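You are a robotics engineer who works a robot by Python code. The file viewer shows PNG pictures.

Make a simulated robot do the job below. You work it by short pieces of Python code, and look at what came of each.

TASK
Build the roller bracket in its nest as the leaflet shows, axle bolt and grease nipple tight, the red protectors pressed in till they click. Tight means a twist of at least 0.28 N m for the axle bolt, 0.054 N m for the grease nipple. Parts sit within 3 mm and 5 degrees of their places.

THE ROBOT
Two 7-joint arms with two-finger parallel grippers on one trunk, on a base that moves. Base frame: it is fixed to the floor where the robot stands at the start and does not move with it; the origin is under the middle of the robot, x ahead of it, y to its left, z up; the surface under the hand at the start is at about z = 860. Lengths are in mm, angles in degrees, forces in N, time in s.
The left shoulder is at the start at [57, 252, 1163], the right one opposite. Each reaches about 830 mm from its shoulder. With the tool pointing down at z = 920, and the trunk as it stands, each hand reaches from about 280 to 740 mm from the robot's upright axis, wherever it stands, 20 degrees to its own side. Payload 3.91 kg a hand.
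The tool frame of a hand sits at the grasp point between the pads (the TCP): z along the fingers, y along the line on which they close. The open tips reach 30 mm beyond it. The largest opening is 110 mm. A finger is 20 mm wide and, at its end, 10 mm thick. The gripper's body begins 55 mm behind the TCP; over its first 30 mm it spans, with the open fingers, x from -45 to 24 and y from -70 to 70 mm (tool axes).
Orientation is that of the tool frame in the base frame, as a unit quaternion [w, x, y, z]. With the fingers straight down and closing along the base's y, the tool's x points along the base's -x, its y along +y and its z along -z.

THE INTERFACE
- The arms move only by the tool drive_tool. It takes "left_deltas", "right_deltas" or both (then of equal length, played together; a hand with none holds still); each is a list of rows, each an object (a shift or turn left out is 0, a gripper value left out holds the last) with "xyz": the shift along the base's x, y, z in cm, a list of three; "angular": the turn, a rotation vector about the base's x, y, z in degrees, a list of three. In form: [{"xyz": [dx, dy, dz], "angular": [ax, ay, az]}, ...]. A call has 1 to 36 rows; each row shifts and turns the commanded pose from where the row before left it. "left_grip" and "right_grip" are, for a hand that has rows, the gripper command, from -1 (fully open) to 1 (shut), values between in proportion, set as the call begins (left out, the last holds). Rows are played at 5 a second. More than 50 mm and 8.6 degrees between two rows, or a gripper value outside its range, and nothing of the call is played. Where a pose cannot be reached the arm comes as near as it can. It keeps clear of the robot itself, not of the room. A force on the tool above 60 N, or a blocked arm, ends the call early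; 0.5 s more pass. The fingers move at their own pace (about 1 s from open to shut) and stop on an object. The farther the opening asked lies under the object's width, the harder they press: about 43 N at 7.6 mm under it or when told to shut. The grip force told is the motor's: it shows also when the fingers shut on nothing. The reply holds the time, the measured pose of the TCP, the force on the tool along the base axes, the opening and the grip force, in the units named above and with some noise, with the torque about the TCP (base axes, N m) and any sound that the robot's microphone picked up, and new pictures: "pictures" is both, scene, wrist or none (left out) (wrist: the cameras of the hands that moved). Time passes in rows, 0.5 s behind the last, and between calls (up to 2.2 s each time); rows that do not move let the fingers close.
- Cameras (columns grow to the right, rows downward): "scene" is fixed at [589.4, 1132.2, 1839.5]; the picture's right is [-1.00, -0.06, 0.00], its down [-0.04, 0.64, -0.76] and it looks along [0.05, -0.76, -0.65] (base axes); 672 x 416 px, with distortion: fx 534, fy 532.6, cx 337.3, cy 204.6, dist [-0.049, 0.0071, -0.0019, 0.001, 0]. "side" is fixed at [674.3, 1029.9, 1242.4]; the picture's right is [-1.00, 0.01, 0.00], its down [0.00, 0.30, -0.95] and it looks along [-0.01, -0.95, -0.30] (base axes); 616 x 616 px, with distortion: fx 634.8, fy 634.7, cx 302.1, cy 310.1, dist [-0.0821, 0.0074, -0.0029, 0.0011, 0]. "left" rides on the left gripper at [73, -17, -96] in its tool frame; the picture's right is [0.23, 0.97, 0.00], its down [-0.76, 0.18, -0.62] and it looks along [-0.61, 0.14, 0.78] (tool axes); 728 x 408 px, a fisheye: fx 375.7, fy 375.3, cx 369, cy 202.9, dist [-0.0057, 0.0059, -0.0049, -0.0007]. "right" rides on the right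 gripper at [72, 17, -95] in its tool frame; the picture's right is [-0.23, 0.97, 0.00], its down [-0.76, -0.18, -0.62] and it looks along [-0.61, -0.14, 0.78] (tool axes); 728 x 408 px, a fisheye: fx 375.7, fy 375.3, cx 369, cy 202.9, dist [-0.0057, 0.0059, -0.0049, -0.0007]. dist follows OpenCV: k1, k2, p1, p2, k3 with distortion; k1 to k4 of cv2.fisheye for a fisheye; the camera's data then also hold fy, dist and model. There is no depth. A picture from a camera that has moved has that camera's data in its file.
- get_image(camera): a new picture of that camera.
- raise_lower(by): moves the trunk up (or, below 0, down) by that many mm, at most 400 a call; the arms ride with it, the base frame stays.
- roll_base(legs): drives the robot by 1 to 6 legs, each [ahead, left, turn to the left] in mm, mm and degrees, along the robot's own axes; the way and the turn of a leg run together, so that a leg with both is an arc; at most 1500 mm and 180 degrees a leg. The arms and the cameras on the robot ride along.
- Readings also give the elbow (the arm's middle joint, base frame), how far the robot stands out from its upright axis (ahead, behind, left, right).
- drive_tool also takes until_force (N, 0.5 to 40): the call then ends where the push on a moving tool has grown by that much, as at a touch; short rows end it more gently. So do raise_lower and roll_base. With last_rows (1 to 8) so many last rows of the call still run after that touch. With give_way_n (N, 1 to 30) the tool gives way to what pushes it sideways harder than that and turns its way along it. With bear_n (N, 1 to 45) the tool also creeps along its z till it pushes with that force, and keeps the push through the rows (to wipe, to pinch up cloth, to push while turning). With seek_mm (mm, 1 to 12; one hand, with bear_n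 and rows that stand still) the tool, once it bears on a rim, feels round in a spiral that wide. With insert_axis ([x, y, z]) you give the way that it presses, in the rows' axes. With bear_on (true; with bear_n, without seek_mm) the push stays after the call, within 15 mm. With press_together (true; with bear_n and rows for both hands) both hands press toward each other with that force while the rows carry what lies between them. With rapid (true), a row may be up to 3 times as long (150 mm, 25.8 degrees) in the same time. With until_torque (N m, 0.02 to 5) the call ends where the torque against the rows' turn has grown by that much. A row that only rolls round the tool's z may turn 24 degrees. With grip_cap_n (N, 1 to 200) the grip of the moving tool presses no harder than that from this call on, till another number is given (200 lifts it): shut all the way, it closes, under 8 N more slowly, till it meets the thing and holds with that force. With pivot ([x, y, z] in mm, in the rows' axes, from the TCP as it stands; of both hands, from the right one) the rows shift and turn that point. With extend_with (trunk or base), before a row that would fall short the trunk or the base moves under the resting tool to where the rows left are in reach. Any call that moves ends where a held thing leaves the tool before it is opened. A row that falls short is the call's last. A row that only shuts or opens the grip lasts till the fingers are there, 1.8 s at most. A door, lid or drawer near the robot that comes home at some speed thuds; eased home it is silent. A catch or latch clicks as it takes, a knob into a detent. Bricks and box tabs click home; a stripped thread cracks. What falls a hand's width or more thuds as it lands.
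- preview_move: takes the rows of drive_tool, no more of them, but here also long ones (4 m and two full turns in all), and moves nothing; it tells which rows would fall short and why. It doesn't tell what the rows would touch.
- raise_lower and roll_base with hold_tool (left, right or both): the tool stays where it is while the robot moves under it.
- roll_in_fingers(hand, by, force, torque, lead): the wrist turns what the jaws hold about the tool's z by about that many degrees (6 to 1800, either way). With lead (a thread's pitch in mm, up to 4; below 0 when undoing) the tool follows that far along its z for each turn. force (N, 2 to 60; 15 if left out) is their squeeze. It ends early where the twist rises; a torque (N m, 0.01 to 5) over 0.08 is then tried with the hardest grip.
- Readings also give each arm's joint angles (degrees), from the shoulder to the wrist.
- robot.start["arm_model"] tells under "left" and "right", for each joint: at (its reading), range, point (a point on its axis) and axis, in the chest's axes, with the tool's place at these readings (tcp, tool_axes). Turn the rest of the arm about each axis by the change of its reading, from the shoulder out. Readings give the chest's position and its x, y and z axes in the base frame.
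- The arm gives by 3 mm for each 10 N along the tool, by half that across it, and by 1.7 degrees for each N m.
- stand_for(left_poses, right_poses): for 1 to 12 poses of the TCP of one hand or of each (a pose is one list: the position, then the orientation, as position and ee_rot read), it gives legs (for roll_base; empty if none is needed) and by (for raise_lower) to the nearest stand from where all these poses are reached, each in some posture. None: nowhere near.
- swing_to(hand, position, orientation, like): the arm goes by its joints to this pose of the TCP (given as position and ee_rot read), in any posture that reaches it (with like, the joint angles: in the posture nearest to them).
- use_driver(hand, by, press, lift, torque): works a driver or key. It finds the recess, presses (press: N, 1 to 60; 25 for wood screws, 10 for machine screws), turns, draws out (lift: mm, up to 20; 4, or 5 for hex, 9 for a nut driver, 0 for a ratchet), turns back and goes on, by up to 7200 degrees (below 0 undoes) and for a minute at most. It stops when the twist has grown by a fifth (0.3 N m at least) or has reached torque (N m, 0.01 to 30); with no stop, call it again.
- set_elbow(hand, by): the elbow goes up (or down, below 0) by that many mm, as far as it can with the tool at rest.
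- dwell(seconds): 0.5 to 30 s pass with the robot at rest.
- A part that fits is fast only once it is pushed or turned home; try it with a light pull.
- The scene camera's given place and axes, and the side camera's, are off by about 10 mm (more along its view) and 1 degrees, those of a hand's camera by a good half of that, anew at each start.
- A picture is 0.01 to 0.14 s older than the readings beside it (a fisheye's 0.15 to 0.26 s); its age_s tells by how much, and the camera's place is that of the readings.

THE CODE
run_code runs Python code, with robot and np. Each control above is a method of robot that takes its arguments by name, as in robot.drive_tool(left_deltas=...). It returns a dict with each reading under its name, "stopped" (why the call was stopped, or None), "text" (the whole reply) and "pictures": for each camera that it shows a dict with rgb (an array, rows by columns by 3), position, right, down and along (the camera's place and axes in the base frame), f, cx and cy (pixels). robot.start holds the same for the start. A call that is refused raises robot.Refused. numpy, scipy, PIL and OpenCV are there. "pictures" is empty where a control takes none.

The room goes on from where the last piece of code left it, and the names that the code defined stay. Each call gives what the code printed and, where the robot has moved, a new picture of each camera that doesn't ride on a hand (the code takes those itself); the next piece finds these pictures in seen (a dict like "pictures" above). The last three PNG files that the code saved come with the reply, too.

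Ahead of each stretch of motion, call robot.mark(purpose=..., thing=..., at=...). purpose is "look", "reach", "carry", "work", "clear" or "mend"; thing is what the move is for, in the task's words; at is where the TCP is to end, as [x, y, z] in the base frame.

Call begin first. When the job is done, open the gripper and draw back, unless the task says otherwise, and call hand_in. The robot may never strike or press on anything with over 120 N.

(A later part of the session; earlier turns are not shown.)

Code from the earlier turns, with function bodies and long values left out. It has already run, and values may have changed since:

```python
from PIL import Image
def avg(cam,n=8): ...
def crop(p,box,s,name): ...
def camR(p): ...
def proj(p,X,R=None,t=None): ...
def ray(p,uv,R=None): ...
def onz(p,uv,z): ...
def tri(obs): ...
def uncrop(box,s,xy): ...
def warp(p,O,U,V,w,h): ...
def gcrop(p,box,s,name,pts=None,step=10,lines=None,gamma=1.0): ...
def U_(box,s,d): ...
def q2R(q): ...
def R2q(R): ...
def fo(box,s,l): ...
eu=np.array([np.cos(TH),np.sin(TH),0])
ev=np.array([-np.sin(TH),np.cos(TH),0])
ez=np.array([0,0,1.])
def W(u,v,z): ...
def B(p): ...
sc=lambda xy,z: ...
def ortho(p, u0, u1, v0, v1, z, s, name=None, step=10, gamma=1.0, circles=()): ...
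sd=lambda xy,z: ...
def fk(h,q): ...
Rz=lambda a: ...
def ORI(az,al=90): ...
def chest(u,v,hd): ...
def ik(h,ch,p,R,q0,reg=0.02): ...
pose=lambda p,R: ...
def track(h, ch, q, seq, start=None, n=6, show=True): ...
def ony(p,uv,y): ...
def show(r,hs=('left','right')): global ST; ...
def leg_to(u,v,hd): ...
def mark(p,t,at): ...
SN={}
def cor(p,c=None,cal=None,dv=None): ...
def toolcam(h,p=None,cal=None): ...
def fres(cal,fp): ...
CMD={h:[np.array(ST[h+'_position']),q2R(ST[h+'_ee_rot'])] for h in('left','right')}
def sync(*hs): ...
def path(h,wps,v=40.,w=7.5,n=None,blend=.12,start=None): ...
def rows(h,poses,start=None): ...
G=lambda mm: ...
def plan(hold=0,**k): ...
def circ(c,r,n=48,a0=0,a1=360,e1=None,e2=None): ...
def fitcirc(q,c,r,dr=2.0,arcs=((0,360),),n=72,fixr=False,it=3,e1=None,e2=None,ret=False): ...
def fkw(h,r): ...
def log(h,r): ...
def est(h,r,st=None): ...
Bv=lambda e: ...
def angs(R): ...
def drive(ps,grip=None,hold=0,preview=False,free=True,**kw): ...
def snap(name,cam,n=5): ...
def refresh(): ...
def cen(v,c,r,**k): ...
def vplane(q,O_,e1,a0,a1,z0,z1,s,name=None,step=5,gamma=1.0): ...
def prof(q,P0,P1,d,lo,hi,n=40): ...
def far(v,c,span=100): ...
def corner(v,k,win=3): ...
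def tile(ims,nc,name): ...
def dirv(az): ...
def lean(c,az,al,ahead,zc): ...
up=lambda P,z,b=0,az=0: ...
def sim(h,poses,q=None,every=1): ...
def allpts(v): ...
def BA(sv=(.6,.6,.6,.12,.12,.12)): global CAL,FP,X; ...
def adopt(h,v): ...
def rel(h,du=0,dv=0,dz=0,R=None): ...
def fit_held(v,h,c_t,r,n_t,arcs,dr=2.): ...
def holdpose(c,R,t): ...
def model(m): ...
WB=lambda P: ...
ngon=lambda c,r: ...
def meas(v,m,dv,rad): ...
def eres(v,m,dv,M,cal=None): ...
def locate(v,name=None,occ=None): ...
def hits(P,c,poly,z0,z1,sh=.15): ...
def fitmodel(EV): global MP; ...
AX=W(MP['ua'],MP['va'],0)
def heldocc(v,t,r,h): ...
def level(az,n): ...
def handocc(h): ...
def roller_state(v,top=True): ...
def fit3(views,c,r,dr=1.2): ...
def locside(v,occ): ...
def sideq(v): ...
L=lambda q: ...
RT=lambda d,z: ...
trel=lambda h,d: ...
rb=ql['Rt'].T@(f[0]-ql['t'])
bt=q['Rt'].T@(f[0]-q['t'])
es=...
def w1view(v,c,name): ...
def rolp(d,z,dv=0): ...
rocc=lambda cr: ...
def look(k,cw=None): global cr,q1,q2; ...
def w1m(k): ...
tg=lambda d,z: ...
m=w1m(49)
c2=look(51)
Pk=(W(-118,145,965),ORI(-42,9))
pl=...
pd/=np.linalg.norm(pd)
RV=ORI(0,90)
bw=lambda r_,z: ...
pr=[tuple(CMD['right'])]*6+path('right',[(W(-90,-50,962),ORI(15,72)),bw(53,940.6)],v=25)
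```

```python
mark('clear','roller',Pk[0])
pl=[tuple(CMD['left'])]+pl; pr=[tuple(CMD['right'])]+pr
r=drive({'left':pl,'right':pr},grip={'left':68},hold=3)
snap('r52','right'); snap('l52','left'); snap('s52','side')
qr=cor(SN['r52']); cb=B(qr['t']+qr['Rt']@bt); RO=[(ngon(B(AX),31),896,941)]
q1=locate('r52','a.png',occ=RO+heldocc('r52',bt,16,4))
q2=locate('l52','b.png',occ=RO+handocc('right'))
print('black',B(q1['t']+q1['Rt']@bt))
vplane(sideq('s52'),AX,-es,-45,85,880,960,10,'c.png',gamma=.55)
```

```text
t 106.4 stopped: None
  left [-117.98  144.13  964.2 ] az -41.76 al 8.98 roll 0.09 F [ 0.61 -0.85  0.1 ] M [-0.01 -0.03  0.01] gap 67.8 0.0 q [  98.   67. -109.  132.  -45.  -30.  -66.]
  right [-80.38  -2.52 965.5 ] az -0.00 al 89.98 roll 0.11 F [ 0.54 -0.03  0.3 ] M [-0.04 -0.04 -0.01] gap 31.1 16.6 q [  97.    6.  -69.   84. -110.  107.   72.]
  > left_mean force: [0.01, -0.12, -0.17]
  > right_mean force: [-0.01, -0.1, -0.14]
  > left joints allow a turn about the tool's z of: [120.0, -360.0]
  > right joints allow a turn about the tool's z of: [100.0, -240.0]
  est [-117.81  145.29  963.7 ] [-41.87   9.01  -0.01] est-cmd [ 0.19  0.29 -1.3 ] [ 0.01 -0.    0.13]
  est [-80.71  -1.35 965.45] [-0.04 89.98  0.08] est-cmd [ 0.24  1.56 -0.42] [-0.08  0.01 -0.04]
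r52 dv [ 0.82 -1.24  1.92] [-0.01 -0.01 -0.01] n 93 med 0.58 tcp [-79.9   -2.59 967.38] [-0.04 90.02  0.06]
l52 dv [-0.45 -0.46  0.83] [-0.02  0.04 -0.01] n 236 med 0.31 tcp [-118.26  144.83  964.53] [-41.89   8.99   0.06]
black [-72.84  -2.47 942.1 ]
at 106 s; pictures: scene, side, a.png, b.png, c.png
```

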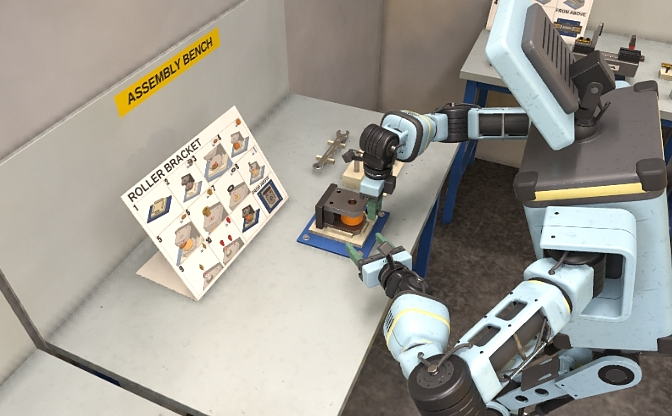

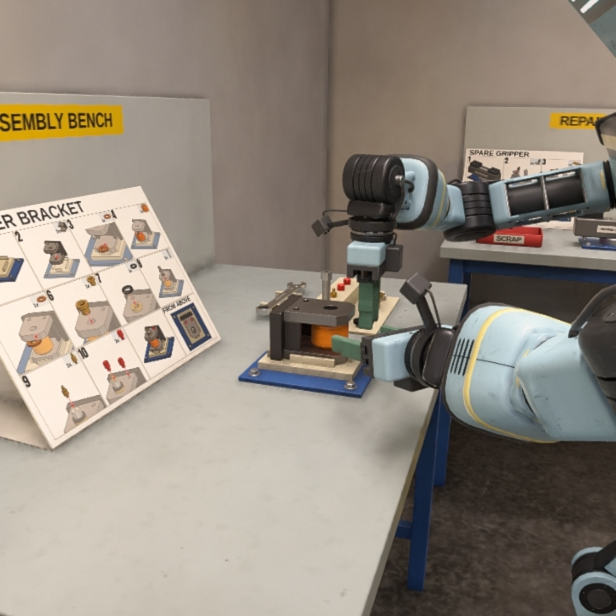

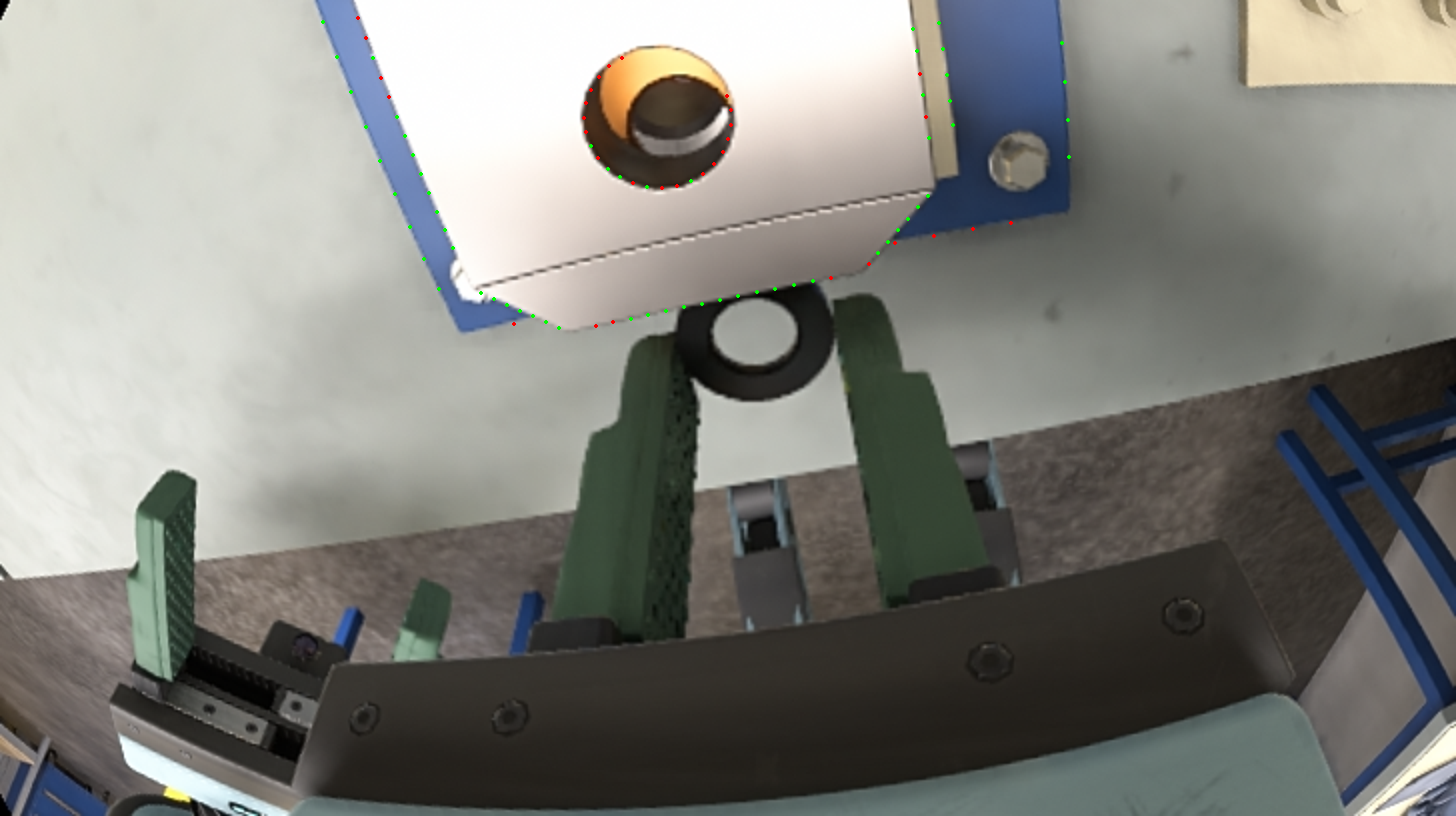

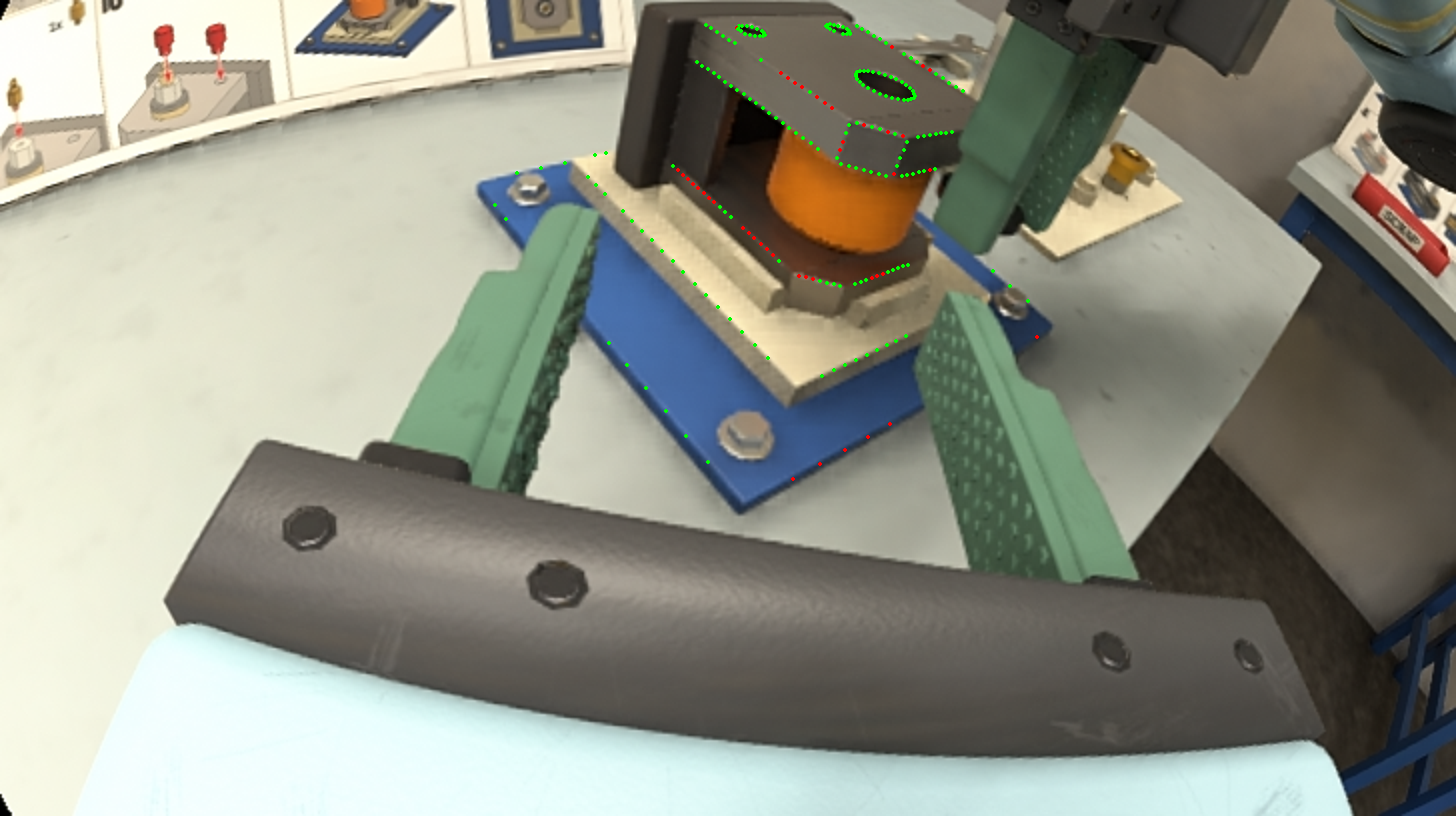

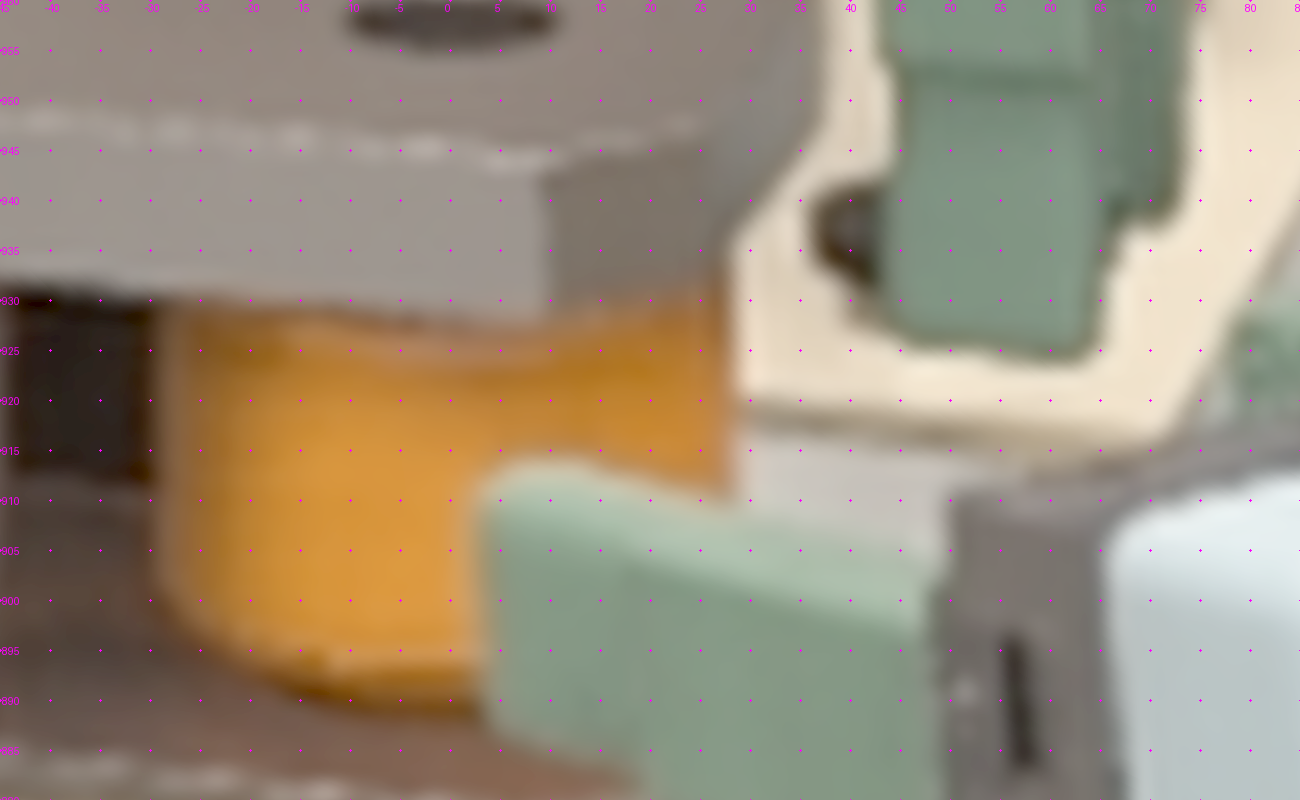

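```python
def circ(c,r,e1=None,e2=None,n=48):
    e1=eu if e1 is None else e1; e2=ev if e2 is None else e2
    a=np.linspace(0,2*np.pi,n+1); return c+r*(np.cos(a)[:,None]*e1+np.sin(a)[:,None]*e2)
def handlines(t,R,gap):
    L=[]
    for s in(1,-1):
        g=gap/2; P=np.array([[-10,s*g,30],[10,s*g,30],[10,s*(g+10),30],[-10,s*(g+10),30],[-10,s*g,30]]); L.append(t+P@R.T)
        for p in P[:4]: L.append(t+np.array([p,p-[0,0,25]])@R.T)
    return L
t,R=W(-80.3,-2.5,965.5),q1['Rt']
L=handlines(t,R,31.5)+[circ(t+R@bt,16),circ(t+R@bt-ez*4,16)]+[circ(AX*[1,1,0]+ez*903.7,29)]
gcrop(SN['l52'],(370,40,560,140),7,'a.png',lines=[proj(q2,l) for l in L],gamma=.7)
gcrop(SN['s52'],(300,295,390,360),14,'b.png',lines=[proj(sideq('s52'),l) for l in L],gamma=.7)
ca=B(AX)
i1=ortho(q1,-45,0,-21,24,940.9,15,gamma=.6,circles=[(-27.44,.68,9.35),(ca[0],ca[1],11.1)],step=5)
i2=ortho(q1,-45,0,-21,24,958,15,gamma=.6,circles=[(ca[0],ca[1],11.1)],step=5)
im=Image.new('RGB',(1400,700)); im.paste(i1,(0,0)); im.paste(i2,(700,0)); im.save('c.png')
```

```text
at 106 s; pictures: a.png, b.png, c.png
```

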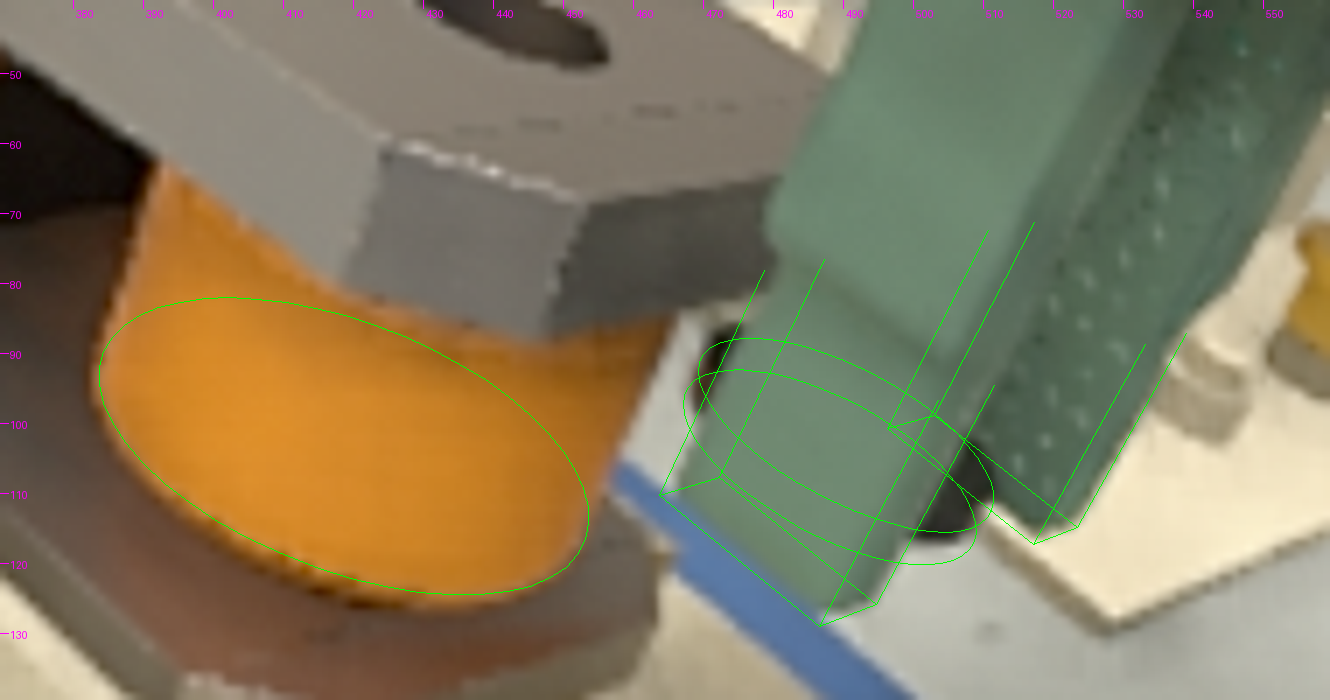

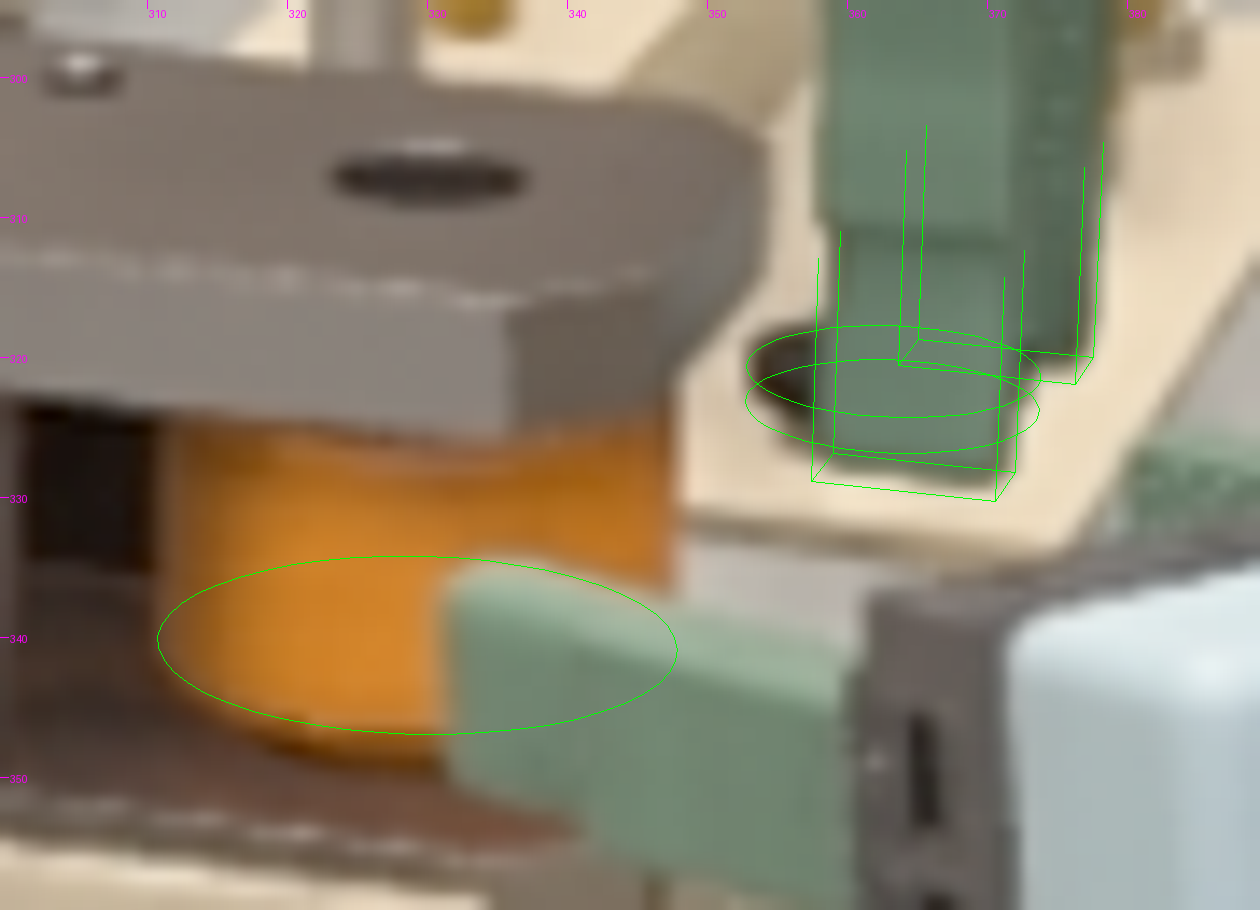

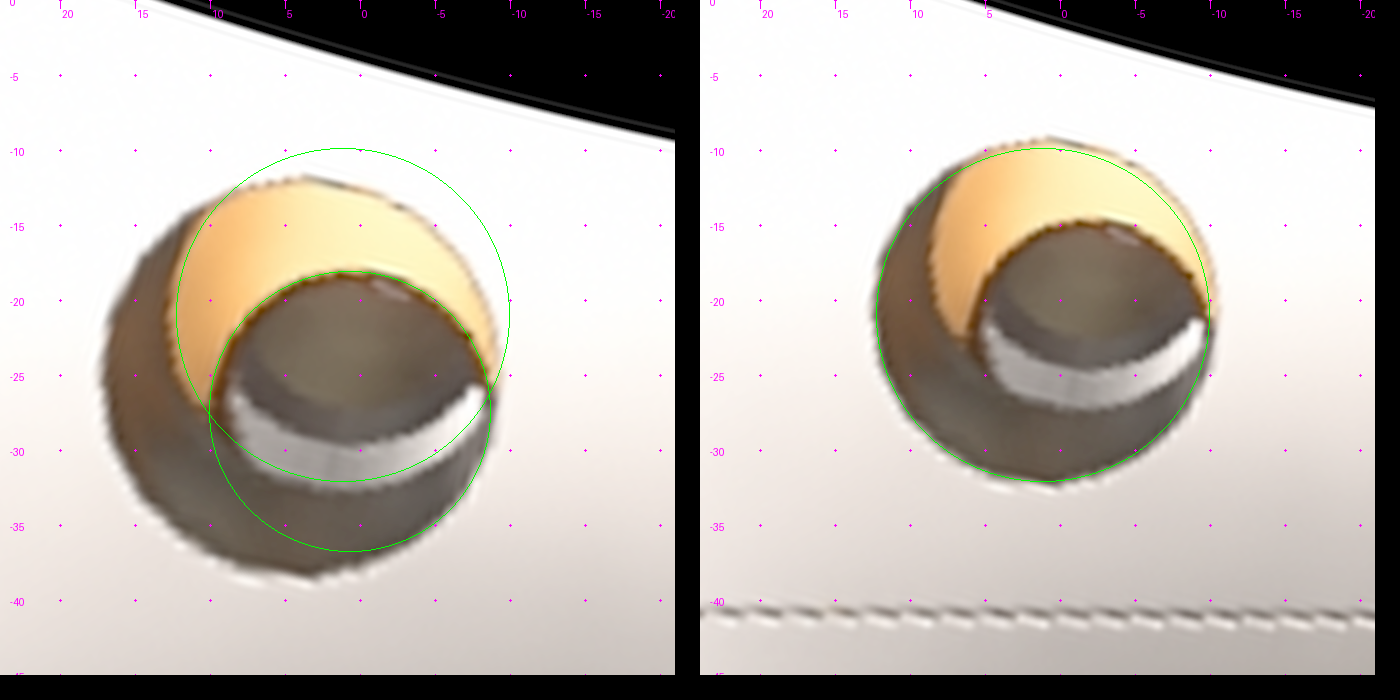

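```python
CMD['right']=[W(-80.1,-2.5,966.4),q1['Rt'].copy()]; adopt('left','l52')
P=rel('right',14.7,.95,-.8)
mark('work','upper copper washer',P[0])
r=drive({'right':path('right',[rel('right',1.5,.1,-.8),P],v=4,blend=.03)},hold=3,free=False)
snap('r53','right'); snap('l53','left'); snap('s53','side')
q1=locate('r53','a.png',occ=RO+heldocc('r53',bt,16,4))
print('black',B(q1['t']+q1['Rt']@bt))
i1=ortho(q1,-45,0,-21,24,940.9,15,gamma=.6,circles=[(ca[0],ca[1],9.35),(ca[0],ca[1],11.1)],step=5)
i2=ortho(q1,-45,0,-21,24,958,15,gamma=.6,circles=[(ca[0],ca[1],11.1)],step=5)
im=Image.new('RGB',(1400,700)); im.paste(i1,(0,0)); im.paste(i2,(700,0)); im.save('c.png')
q2=locate('l53',None,occ=RO+handocc('right'))
gcrop(SN['l53'],(370,40,560,140),7,'b.png',lines=[proj(q2,L[-1])],gamma=.7)
```

```text
t 108.3 stopped: None
  right [-65.94  -1.46 965.7 ] az -0.00 al 89.98 roll 0.11 F [-0.18 -0.7   1.1 ] M [ 0.01 -0.01 -0.01] gap 31.1 16.3 q [ 102.    6.  -75.   80. -104.  101.   71.]
  > left_mean force: [-0.02, 0.04, -0.16]
  > right_mean force: [-0.08, 0.29, 0.08]
  > right joints allow a turn about the tool's z of: [100.0, -240.0]
  est [-66.07  -0.48 964.62] [ 0.09 90.    0.04] est-cmd [-0.67  1.07 -0.98] [ 0.01 -0.03  0.13]
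r53 dv [ 1.19 -1.35  1.25] [-0.09  0.    0.02] n 97 med 0.56 tcp [-64.88  -1.83 965.88] [ 0.07 89.94  0.15]
black [-57.79  -1.73 940.61]
l53 dv [-0.56 -0.4  -0.19] [ 0.01  0.04 -0.  ] n 215 med 0.34 tcp [-118.34  144.91  963.67] [-41.88   9.01   0.09]
at 108 s; pictures: scene, side, a.png, c.png, b.png
```

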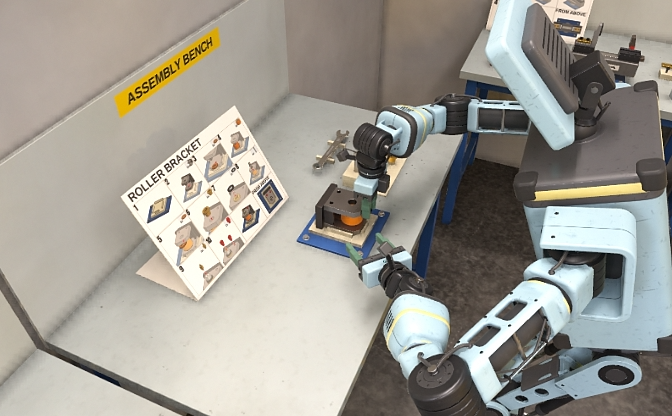

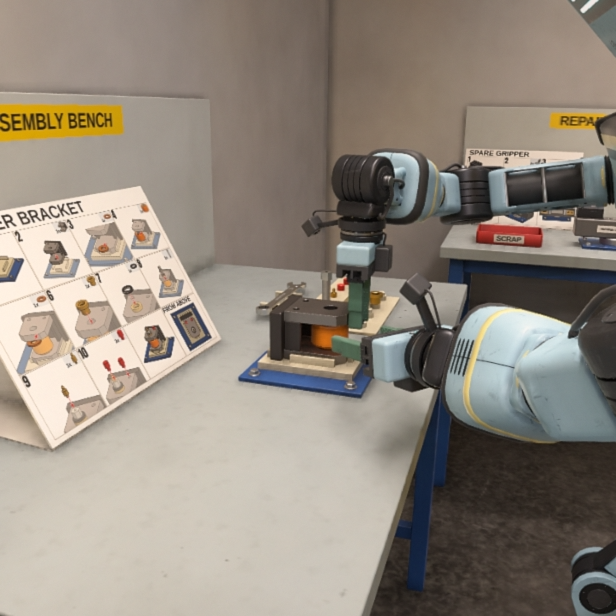

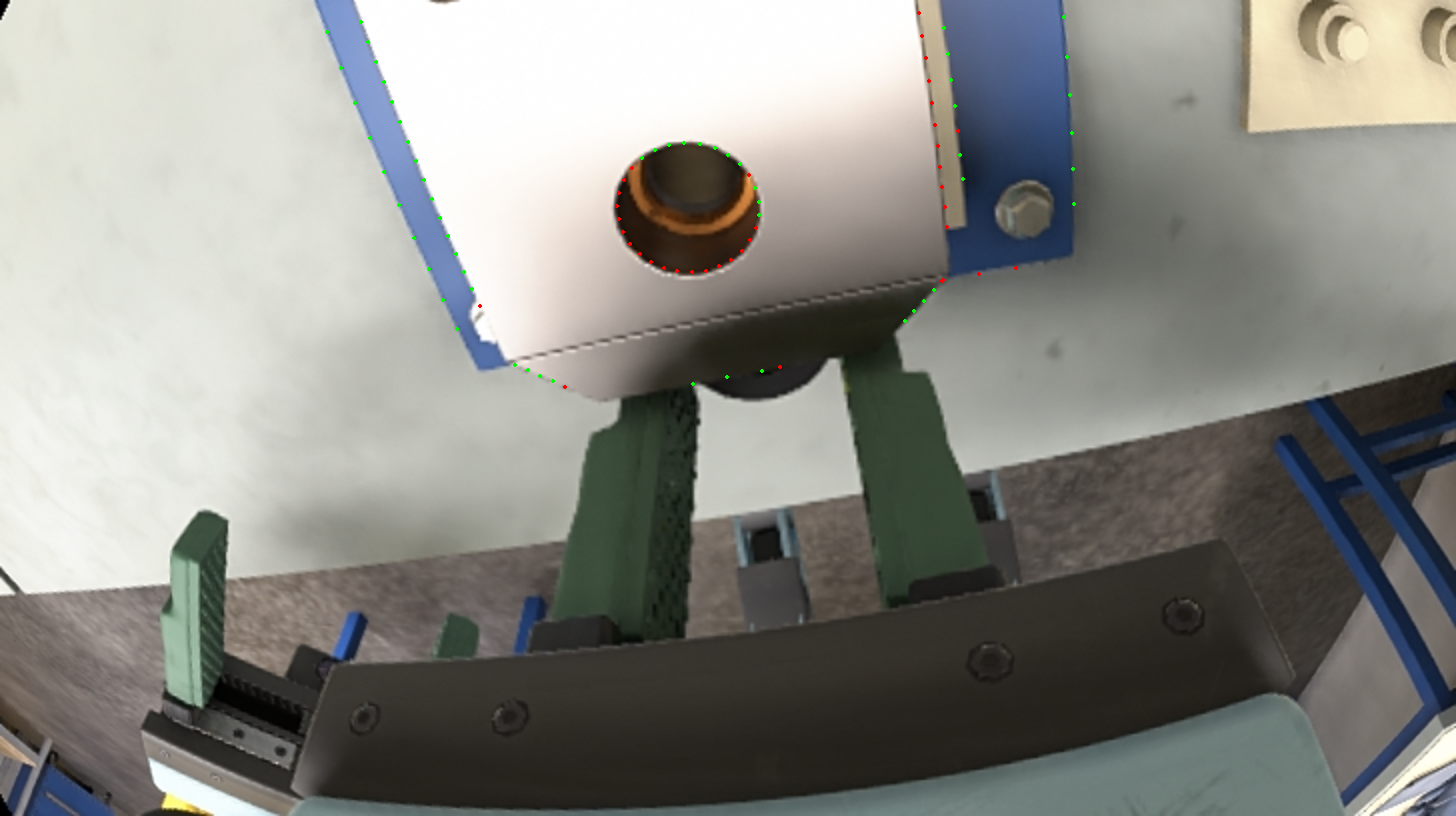

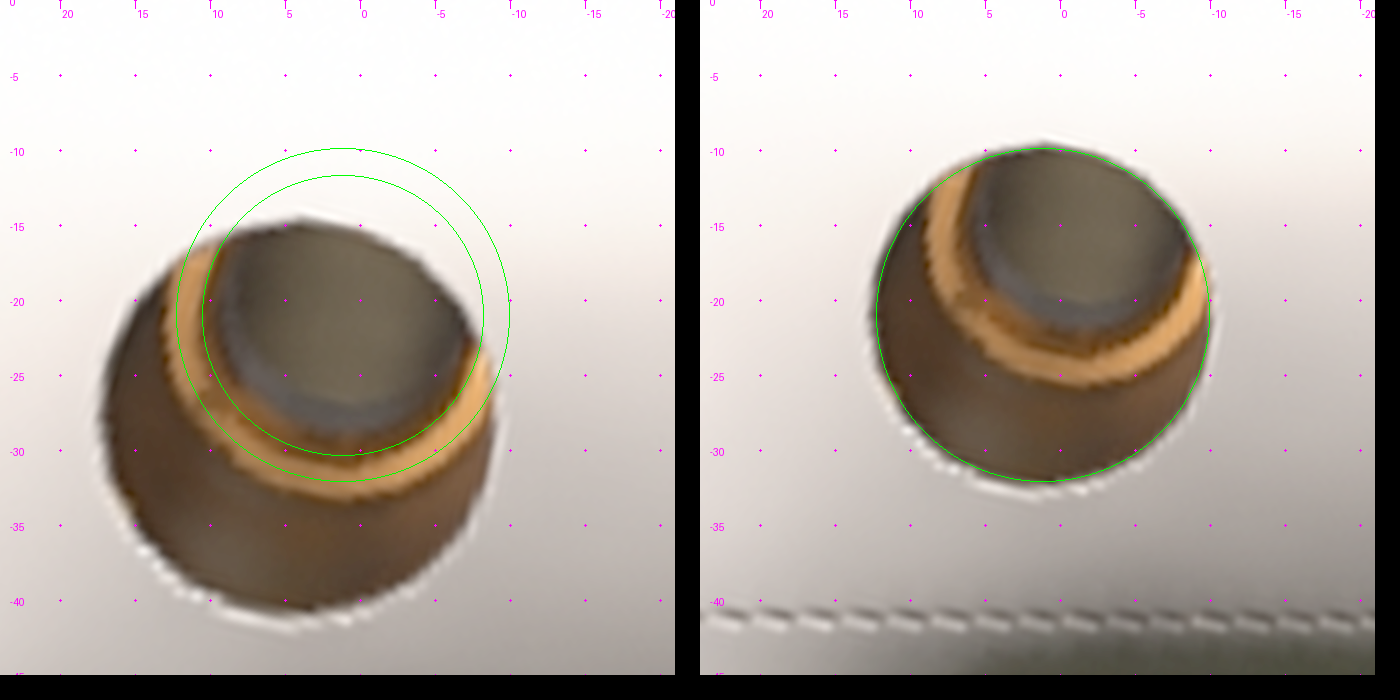

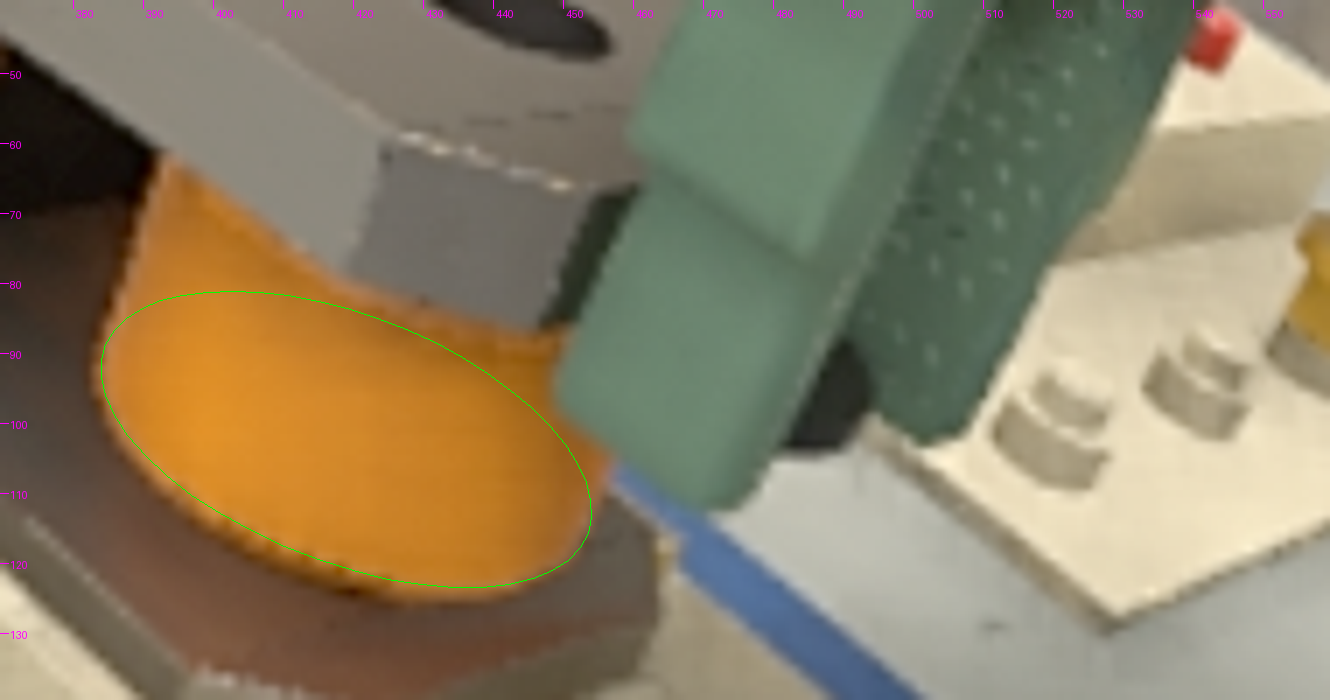

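```python
CMD['right']=[W(-65.1,-1.7,965.4),q1['Rt'].copy()]
BW=W(18,1.15,958)
Pd=(BW-eu*7.07+ez*30.5,RV)
pr=path('right',[(W(-83,-1.7,965.4),RV),(W(-84,-1.5,975),RV),(W(-78,-1,999),RV),(W(2,1,998),RV),up(Pd,4),Pd],v=15,blend=.025)
for p in pr: print(B(p[0]))
rr=drive({'right':pr},hold=2,preview=True)
for P in [(W(27,25,985),RV),(W(27,25,1020),RV),(W(-21,1.15,1085),RV)]:
    drive({'right':path('right',[(W(-83,-1.7,1000),RV),P],v=40)},preview=True)
```

```text
[-70.75  -1.7  965.4 ]
[-81.5   -1.69 965.99]
[-83.14  -1.43 978.4 ]
[-79.73  -1.14 992.09]
[-71.01  -0.83 998.91]
[-56.9   -0.47 998.74]
[-42.79  -0.12 998.56]
[-28.67   0.23 998.38]
[-14.56   0.59 998.21]
[ -0.48   0.94 997.94]
[  9.21   1.12 993.19]
[ 10.93   1.15 988.5 ]
14 rows: every row is in reach
6 rows: every row is in reach
6 rows: every row is in reach
6 rows: every row is in reach
at 108 s; pictures: scene, side
```

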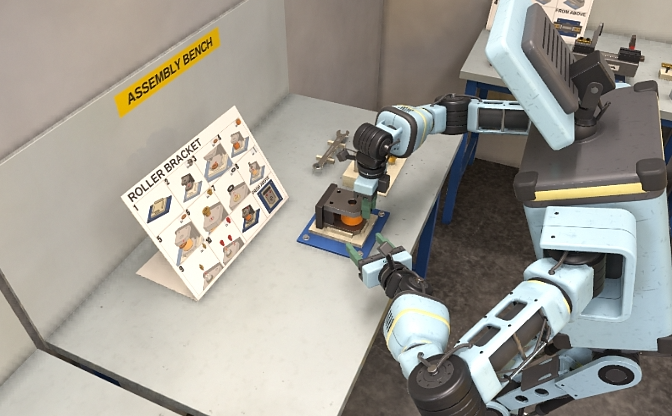

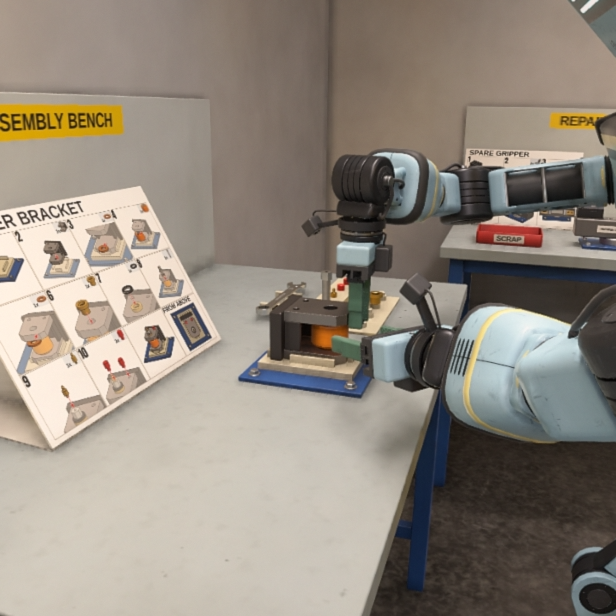

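```python
pr=[(W(*x),RV) for x in[(-70,-1.7,965.4),(-79,-1.7,965.4),(-84,-1.6,967),(-84,-1.4,979),(-81,-1.1,993),(-69,-.8,1000),(-48,-.2,1000),(-25,.3,1000),(-4,.9,999),(8,1.1,995),(10.9,1.15,990.5),(10.9,1.15,988.6)]]
mark('carry','black washer',pr[-1][0])
r=drive({'right':pr},hold=3,free=False)
snap('r54','right'); snap('l54','left')
q1=locate('r54','a.png',occ=RO+heldocc('r54',bt,16,4))
gcrop(SN['l54'],(300,0,500,110),7,'b.png',gamma=.7)
```

```text
t 111.4 stopped: None
  right [  9.84   0.84 988.2 ] az -0.00 al 90.00 roll 0.00 F [-0.63 -0.64  2.1 ] M [ 0.04 -0.01  0.01] gap 31.1 16.6 q [ 110.   -2.  -78.   54. -101.   97.   55.]
  > left_mean force: [-0.26, 0.08, 0.23]
  > right_mean force: [0.12, 0.09, 1.8]
  > right joints allow a turn about the tool's z of: [120.0, -220.0]
  est [ 10.17   2.4  988.32] [ 0.03 89.96 -0.07] est-cmd [-0.73  1.25 -0.28] [ 0.06 -0.06  0.03]
r54 dv [ 0.71 -1.24  0.76] [-0.12  0.06  0.06] n 125 med 0.23 tcp [ 10.88   1.15 989.08] [ 0.09 89.99  0.02]
at 111 s; pictures: scene, side, a.png, b.png
```

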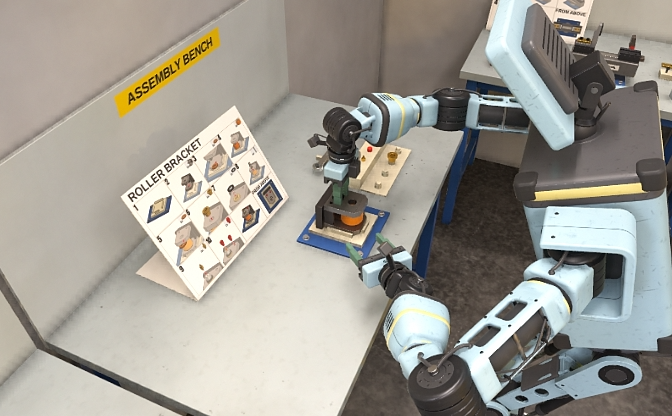

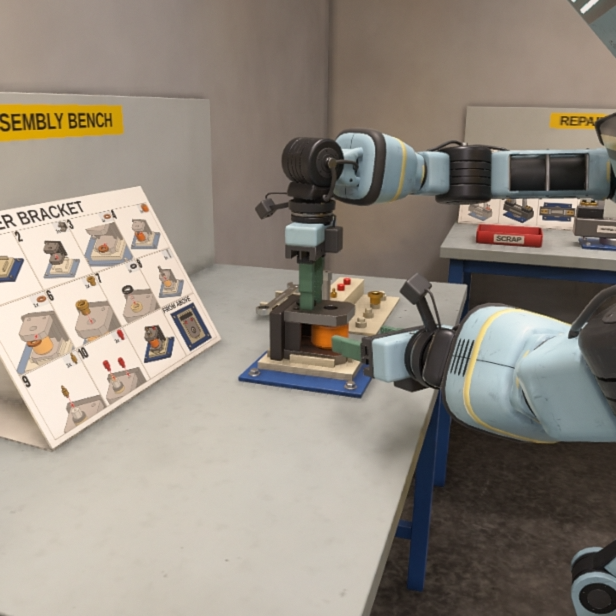

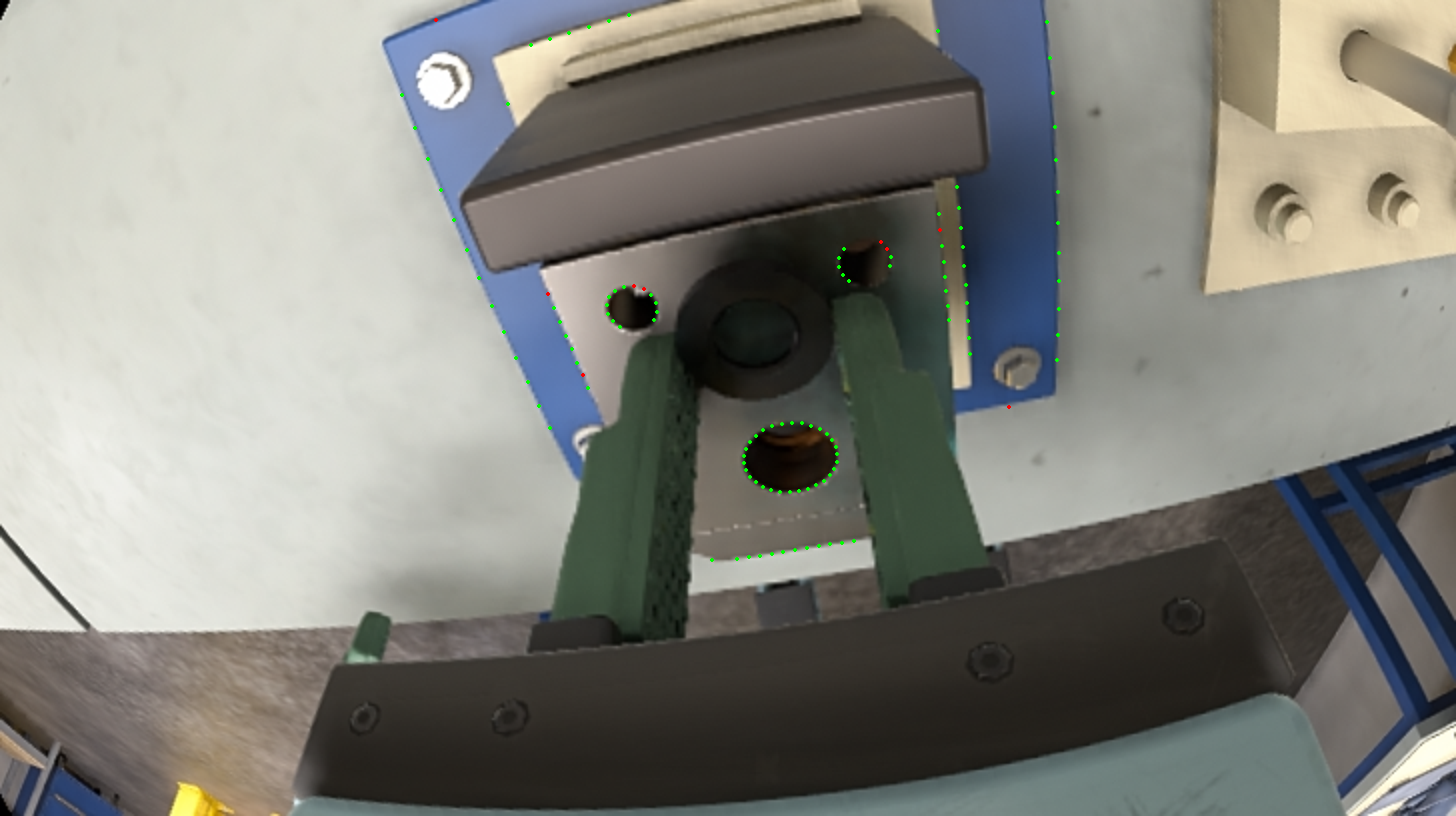

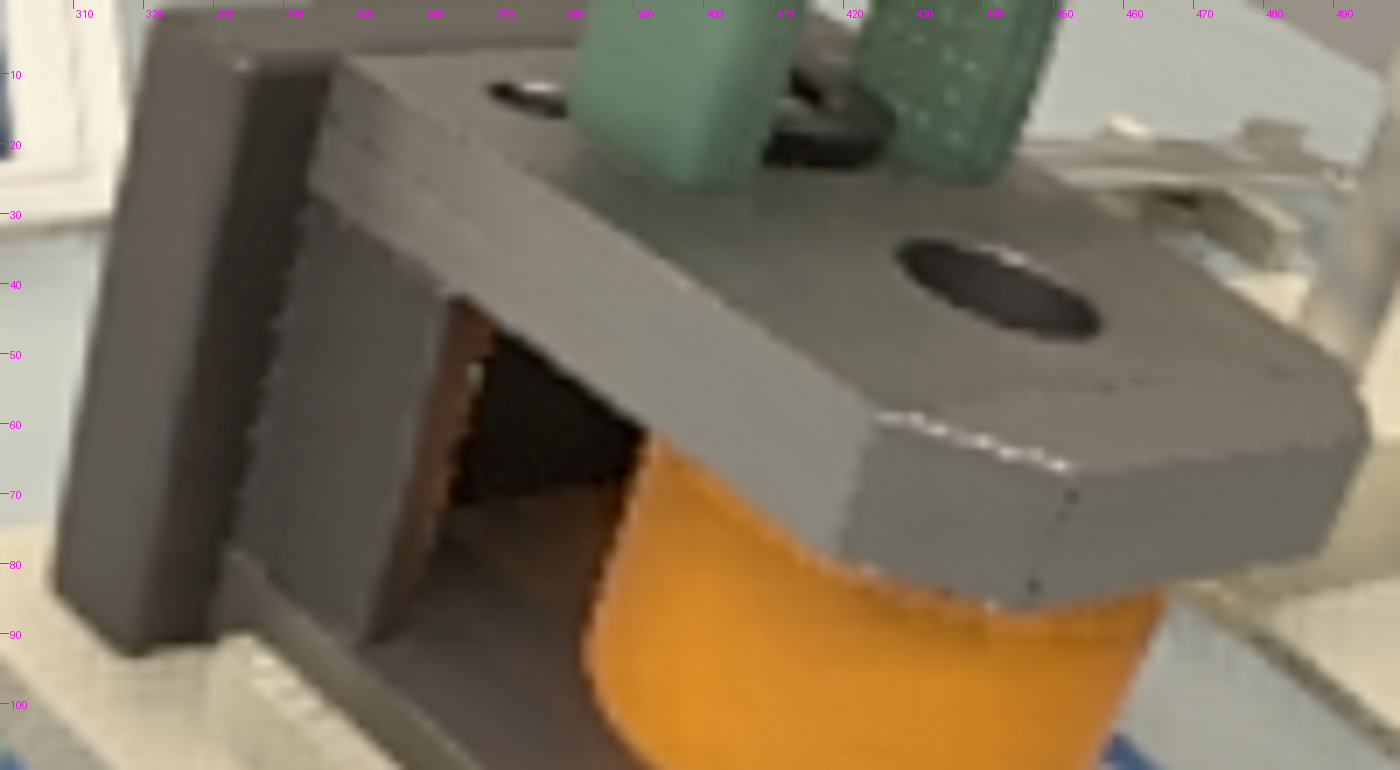

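```python
adopt('right','r54')
BU=W(-27.3,-319.8,895.4)
Ph=(BU+ez*(31+9),RV)
pr=[rel('right',0,0,.4)]*3+path('right',[rel('right',0,0,16),(W(-2,-70,1008),RV),(W(-25,-270,985),RV),up(Ph,12),Ph],v=42,blend=.04,start=rel('right',0,0,.4))
for p in pr: print(B(p[0]))
drive({'right':pr},hold=2,preview=True)
mark('reach','brass bush',BU+ez*25.5)
r=drive({'right':pr},grip={'right':46},hold=3)
snap('r55','right'); snap('l55','left')
q=cor(SN['r55'])
gcrop(SN['r55'],(260,80,500,260),5,'a.png',lines=[proj(q,circ(BU,16)),proj(q,circ(BU,8.2)),proj(q,circ(BU-ez*6,16))])
gcrop(SN['l55'],(300,0,500,110),7,'b.png',gamma=.7)
```

```text
[ 10.88   1.15 989.48]
[ 10.88   1.15 989.48]
[ 10.88   1.15 989.48]
[  10.16   -2.8  1001.15]
[   5.36  -29.33 1006.33]
[  -1.36  -67.52 1007.45]
[  -6.12 -105.83 1003.88]
[ -10.53 -144.16  999.47]
[ -14.94 -182.49  995.06]
[ -19.34 -220.82  990.66]
[ -23.72 -259.07  986.05]
[ -26.03 -292.2   968.24]
[ -27.08 -315.    948.54]
[ -27.3 -319.8  935.4]
16 rows: every row is in reach
t 115.2 stopped: None
  right [ -28.52 -319.61  933.3 ] az -0.00 al 90.00 roll 0.00 F [0.12 0.89 0.  ] M [-0.01 -0.   -0.02] gap 46.3 0.0 q [  99.   48.  -75.   90. -100.   94.   41.]
  > left_mean force: [-0.05, 0.03, 0.2]
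  > right_mean force: [-0.2, 0.04, -0.48]
  > right joints allow a turn about the tool's z of: [130.0, -210.0]
  est [ -28.58 -318.25  933.57] [ 0.06 89.98 -0.  ] est-cmd [-1.28  1.55 -1.83] [-0.01 -0.02  0.06]
at 115 s; pictures: scene, side, a.png, b.png
```

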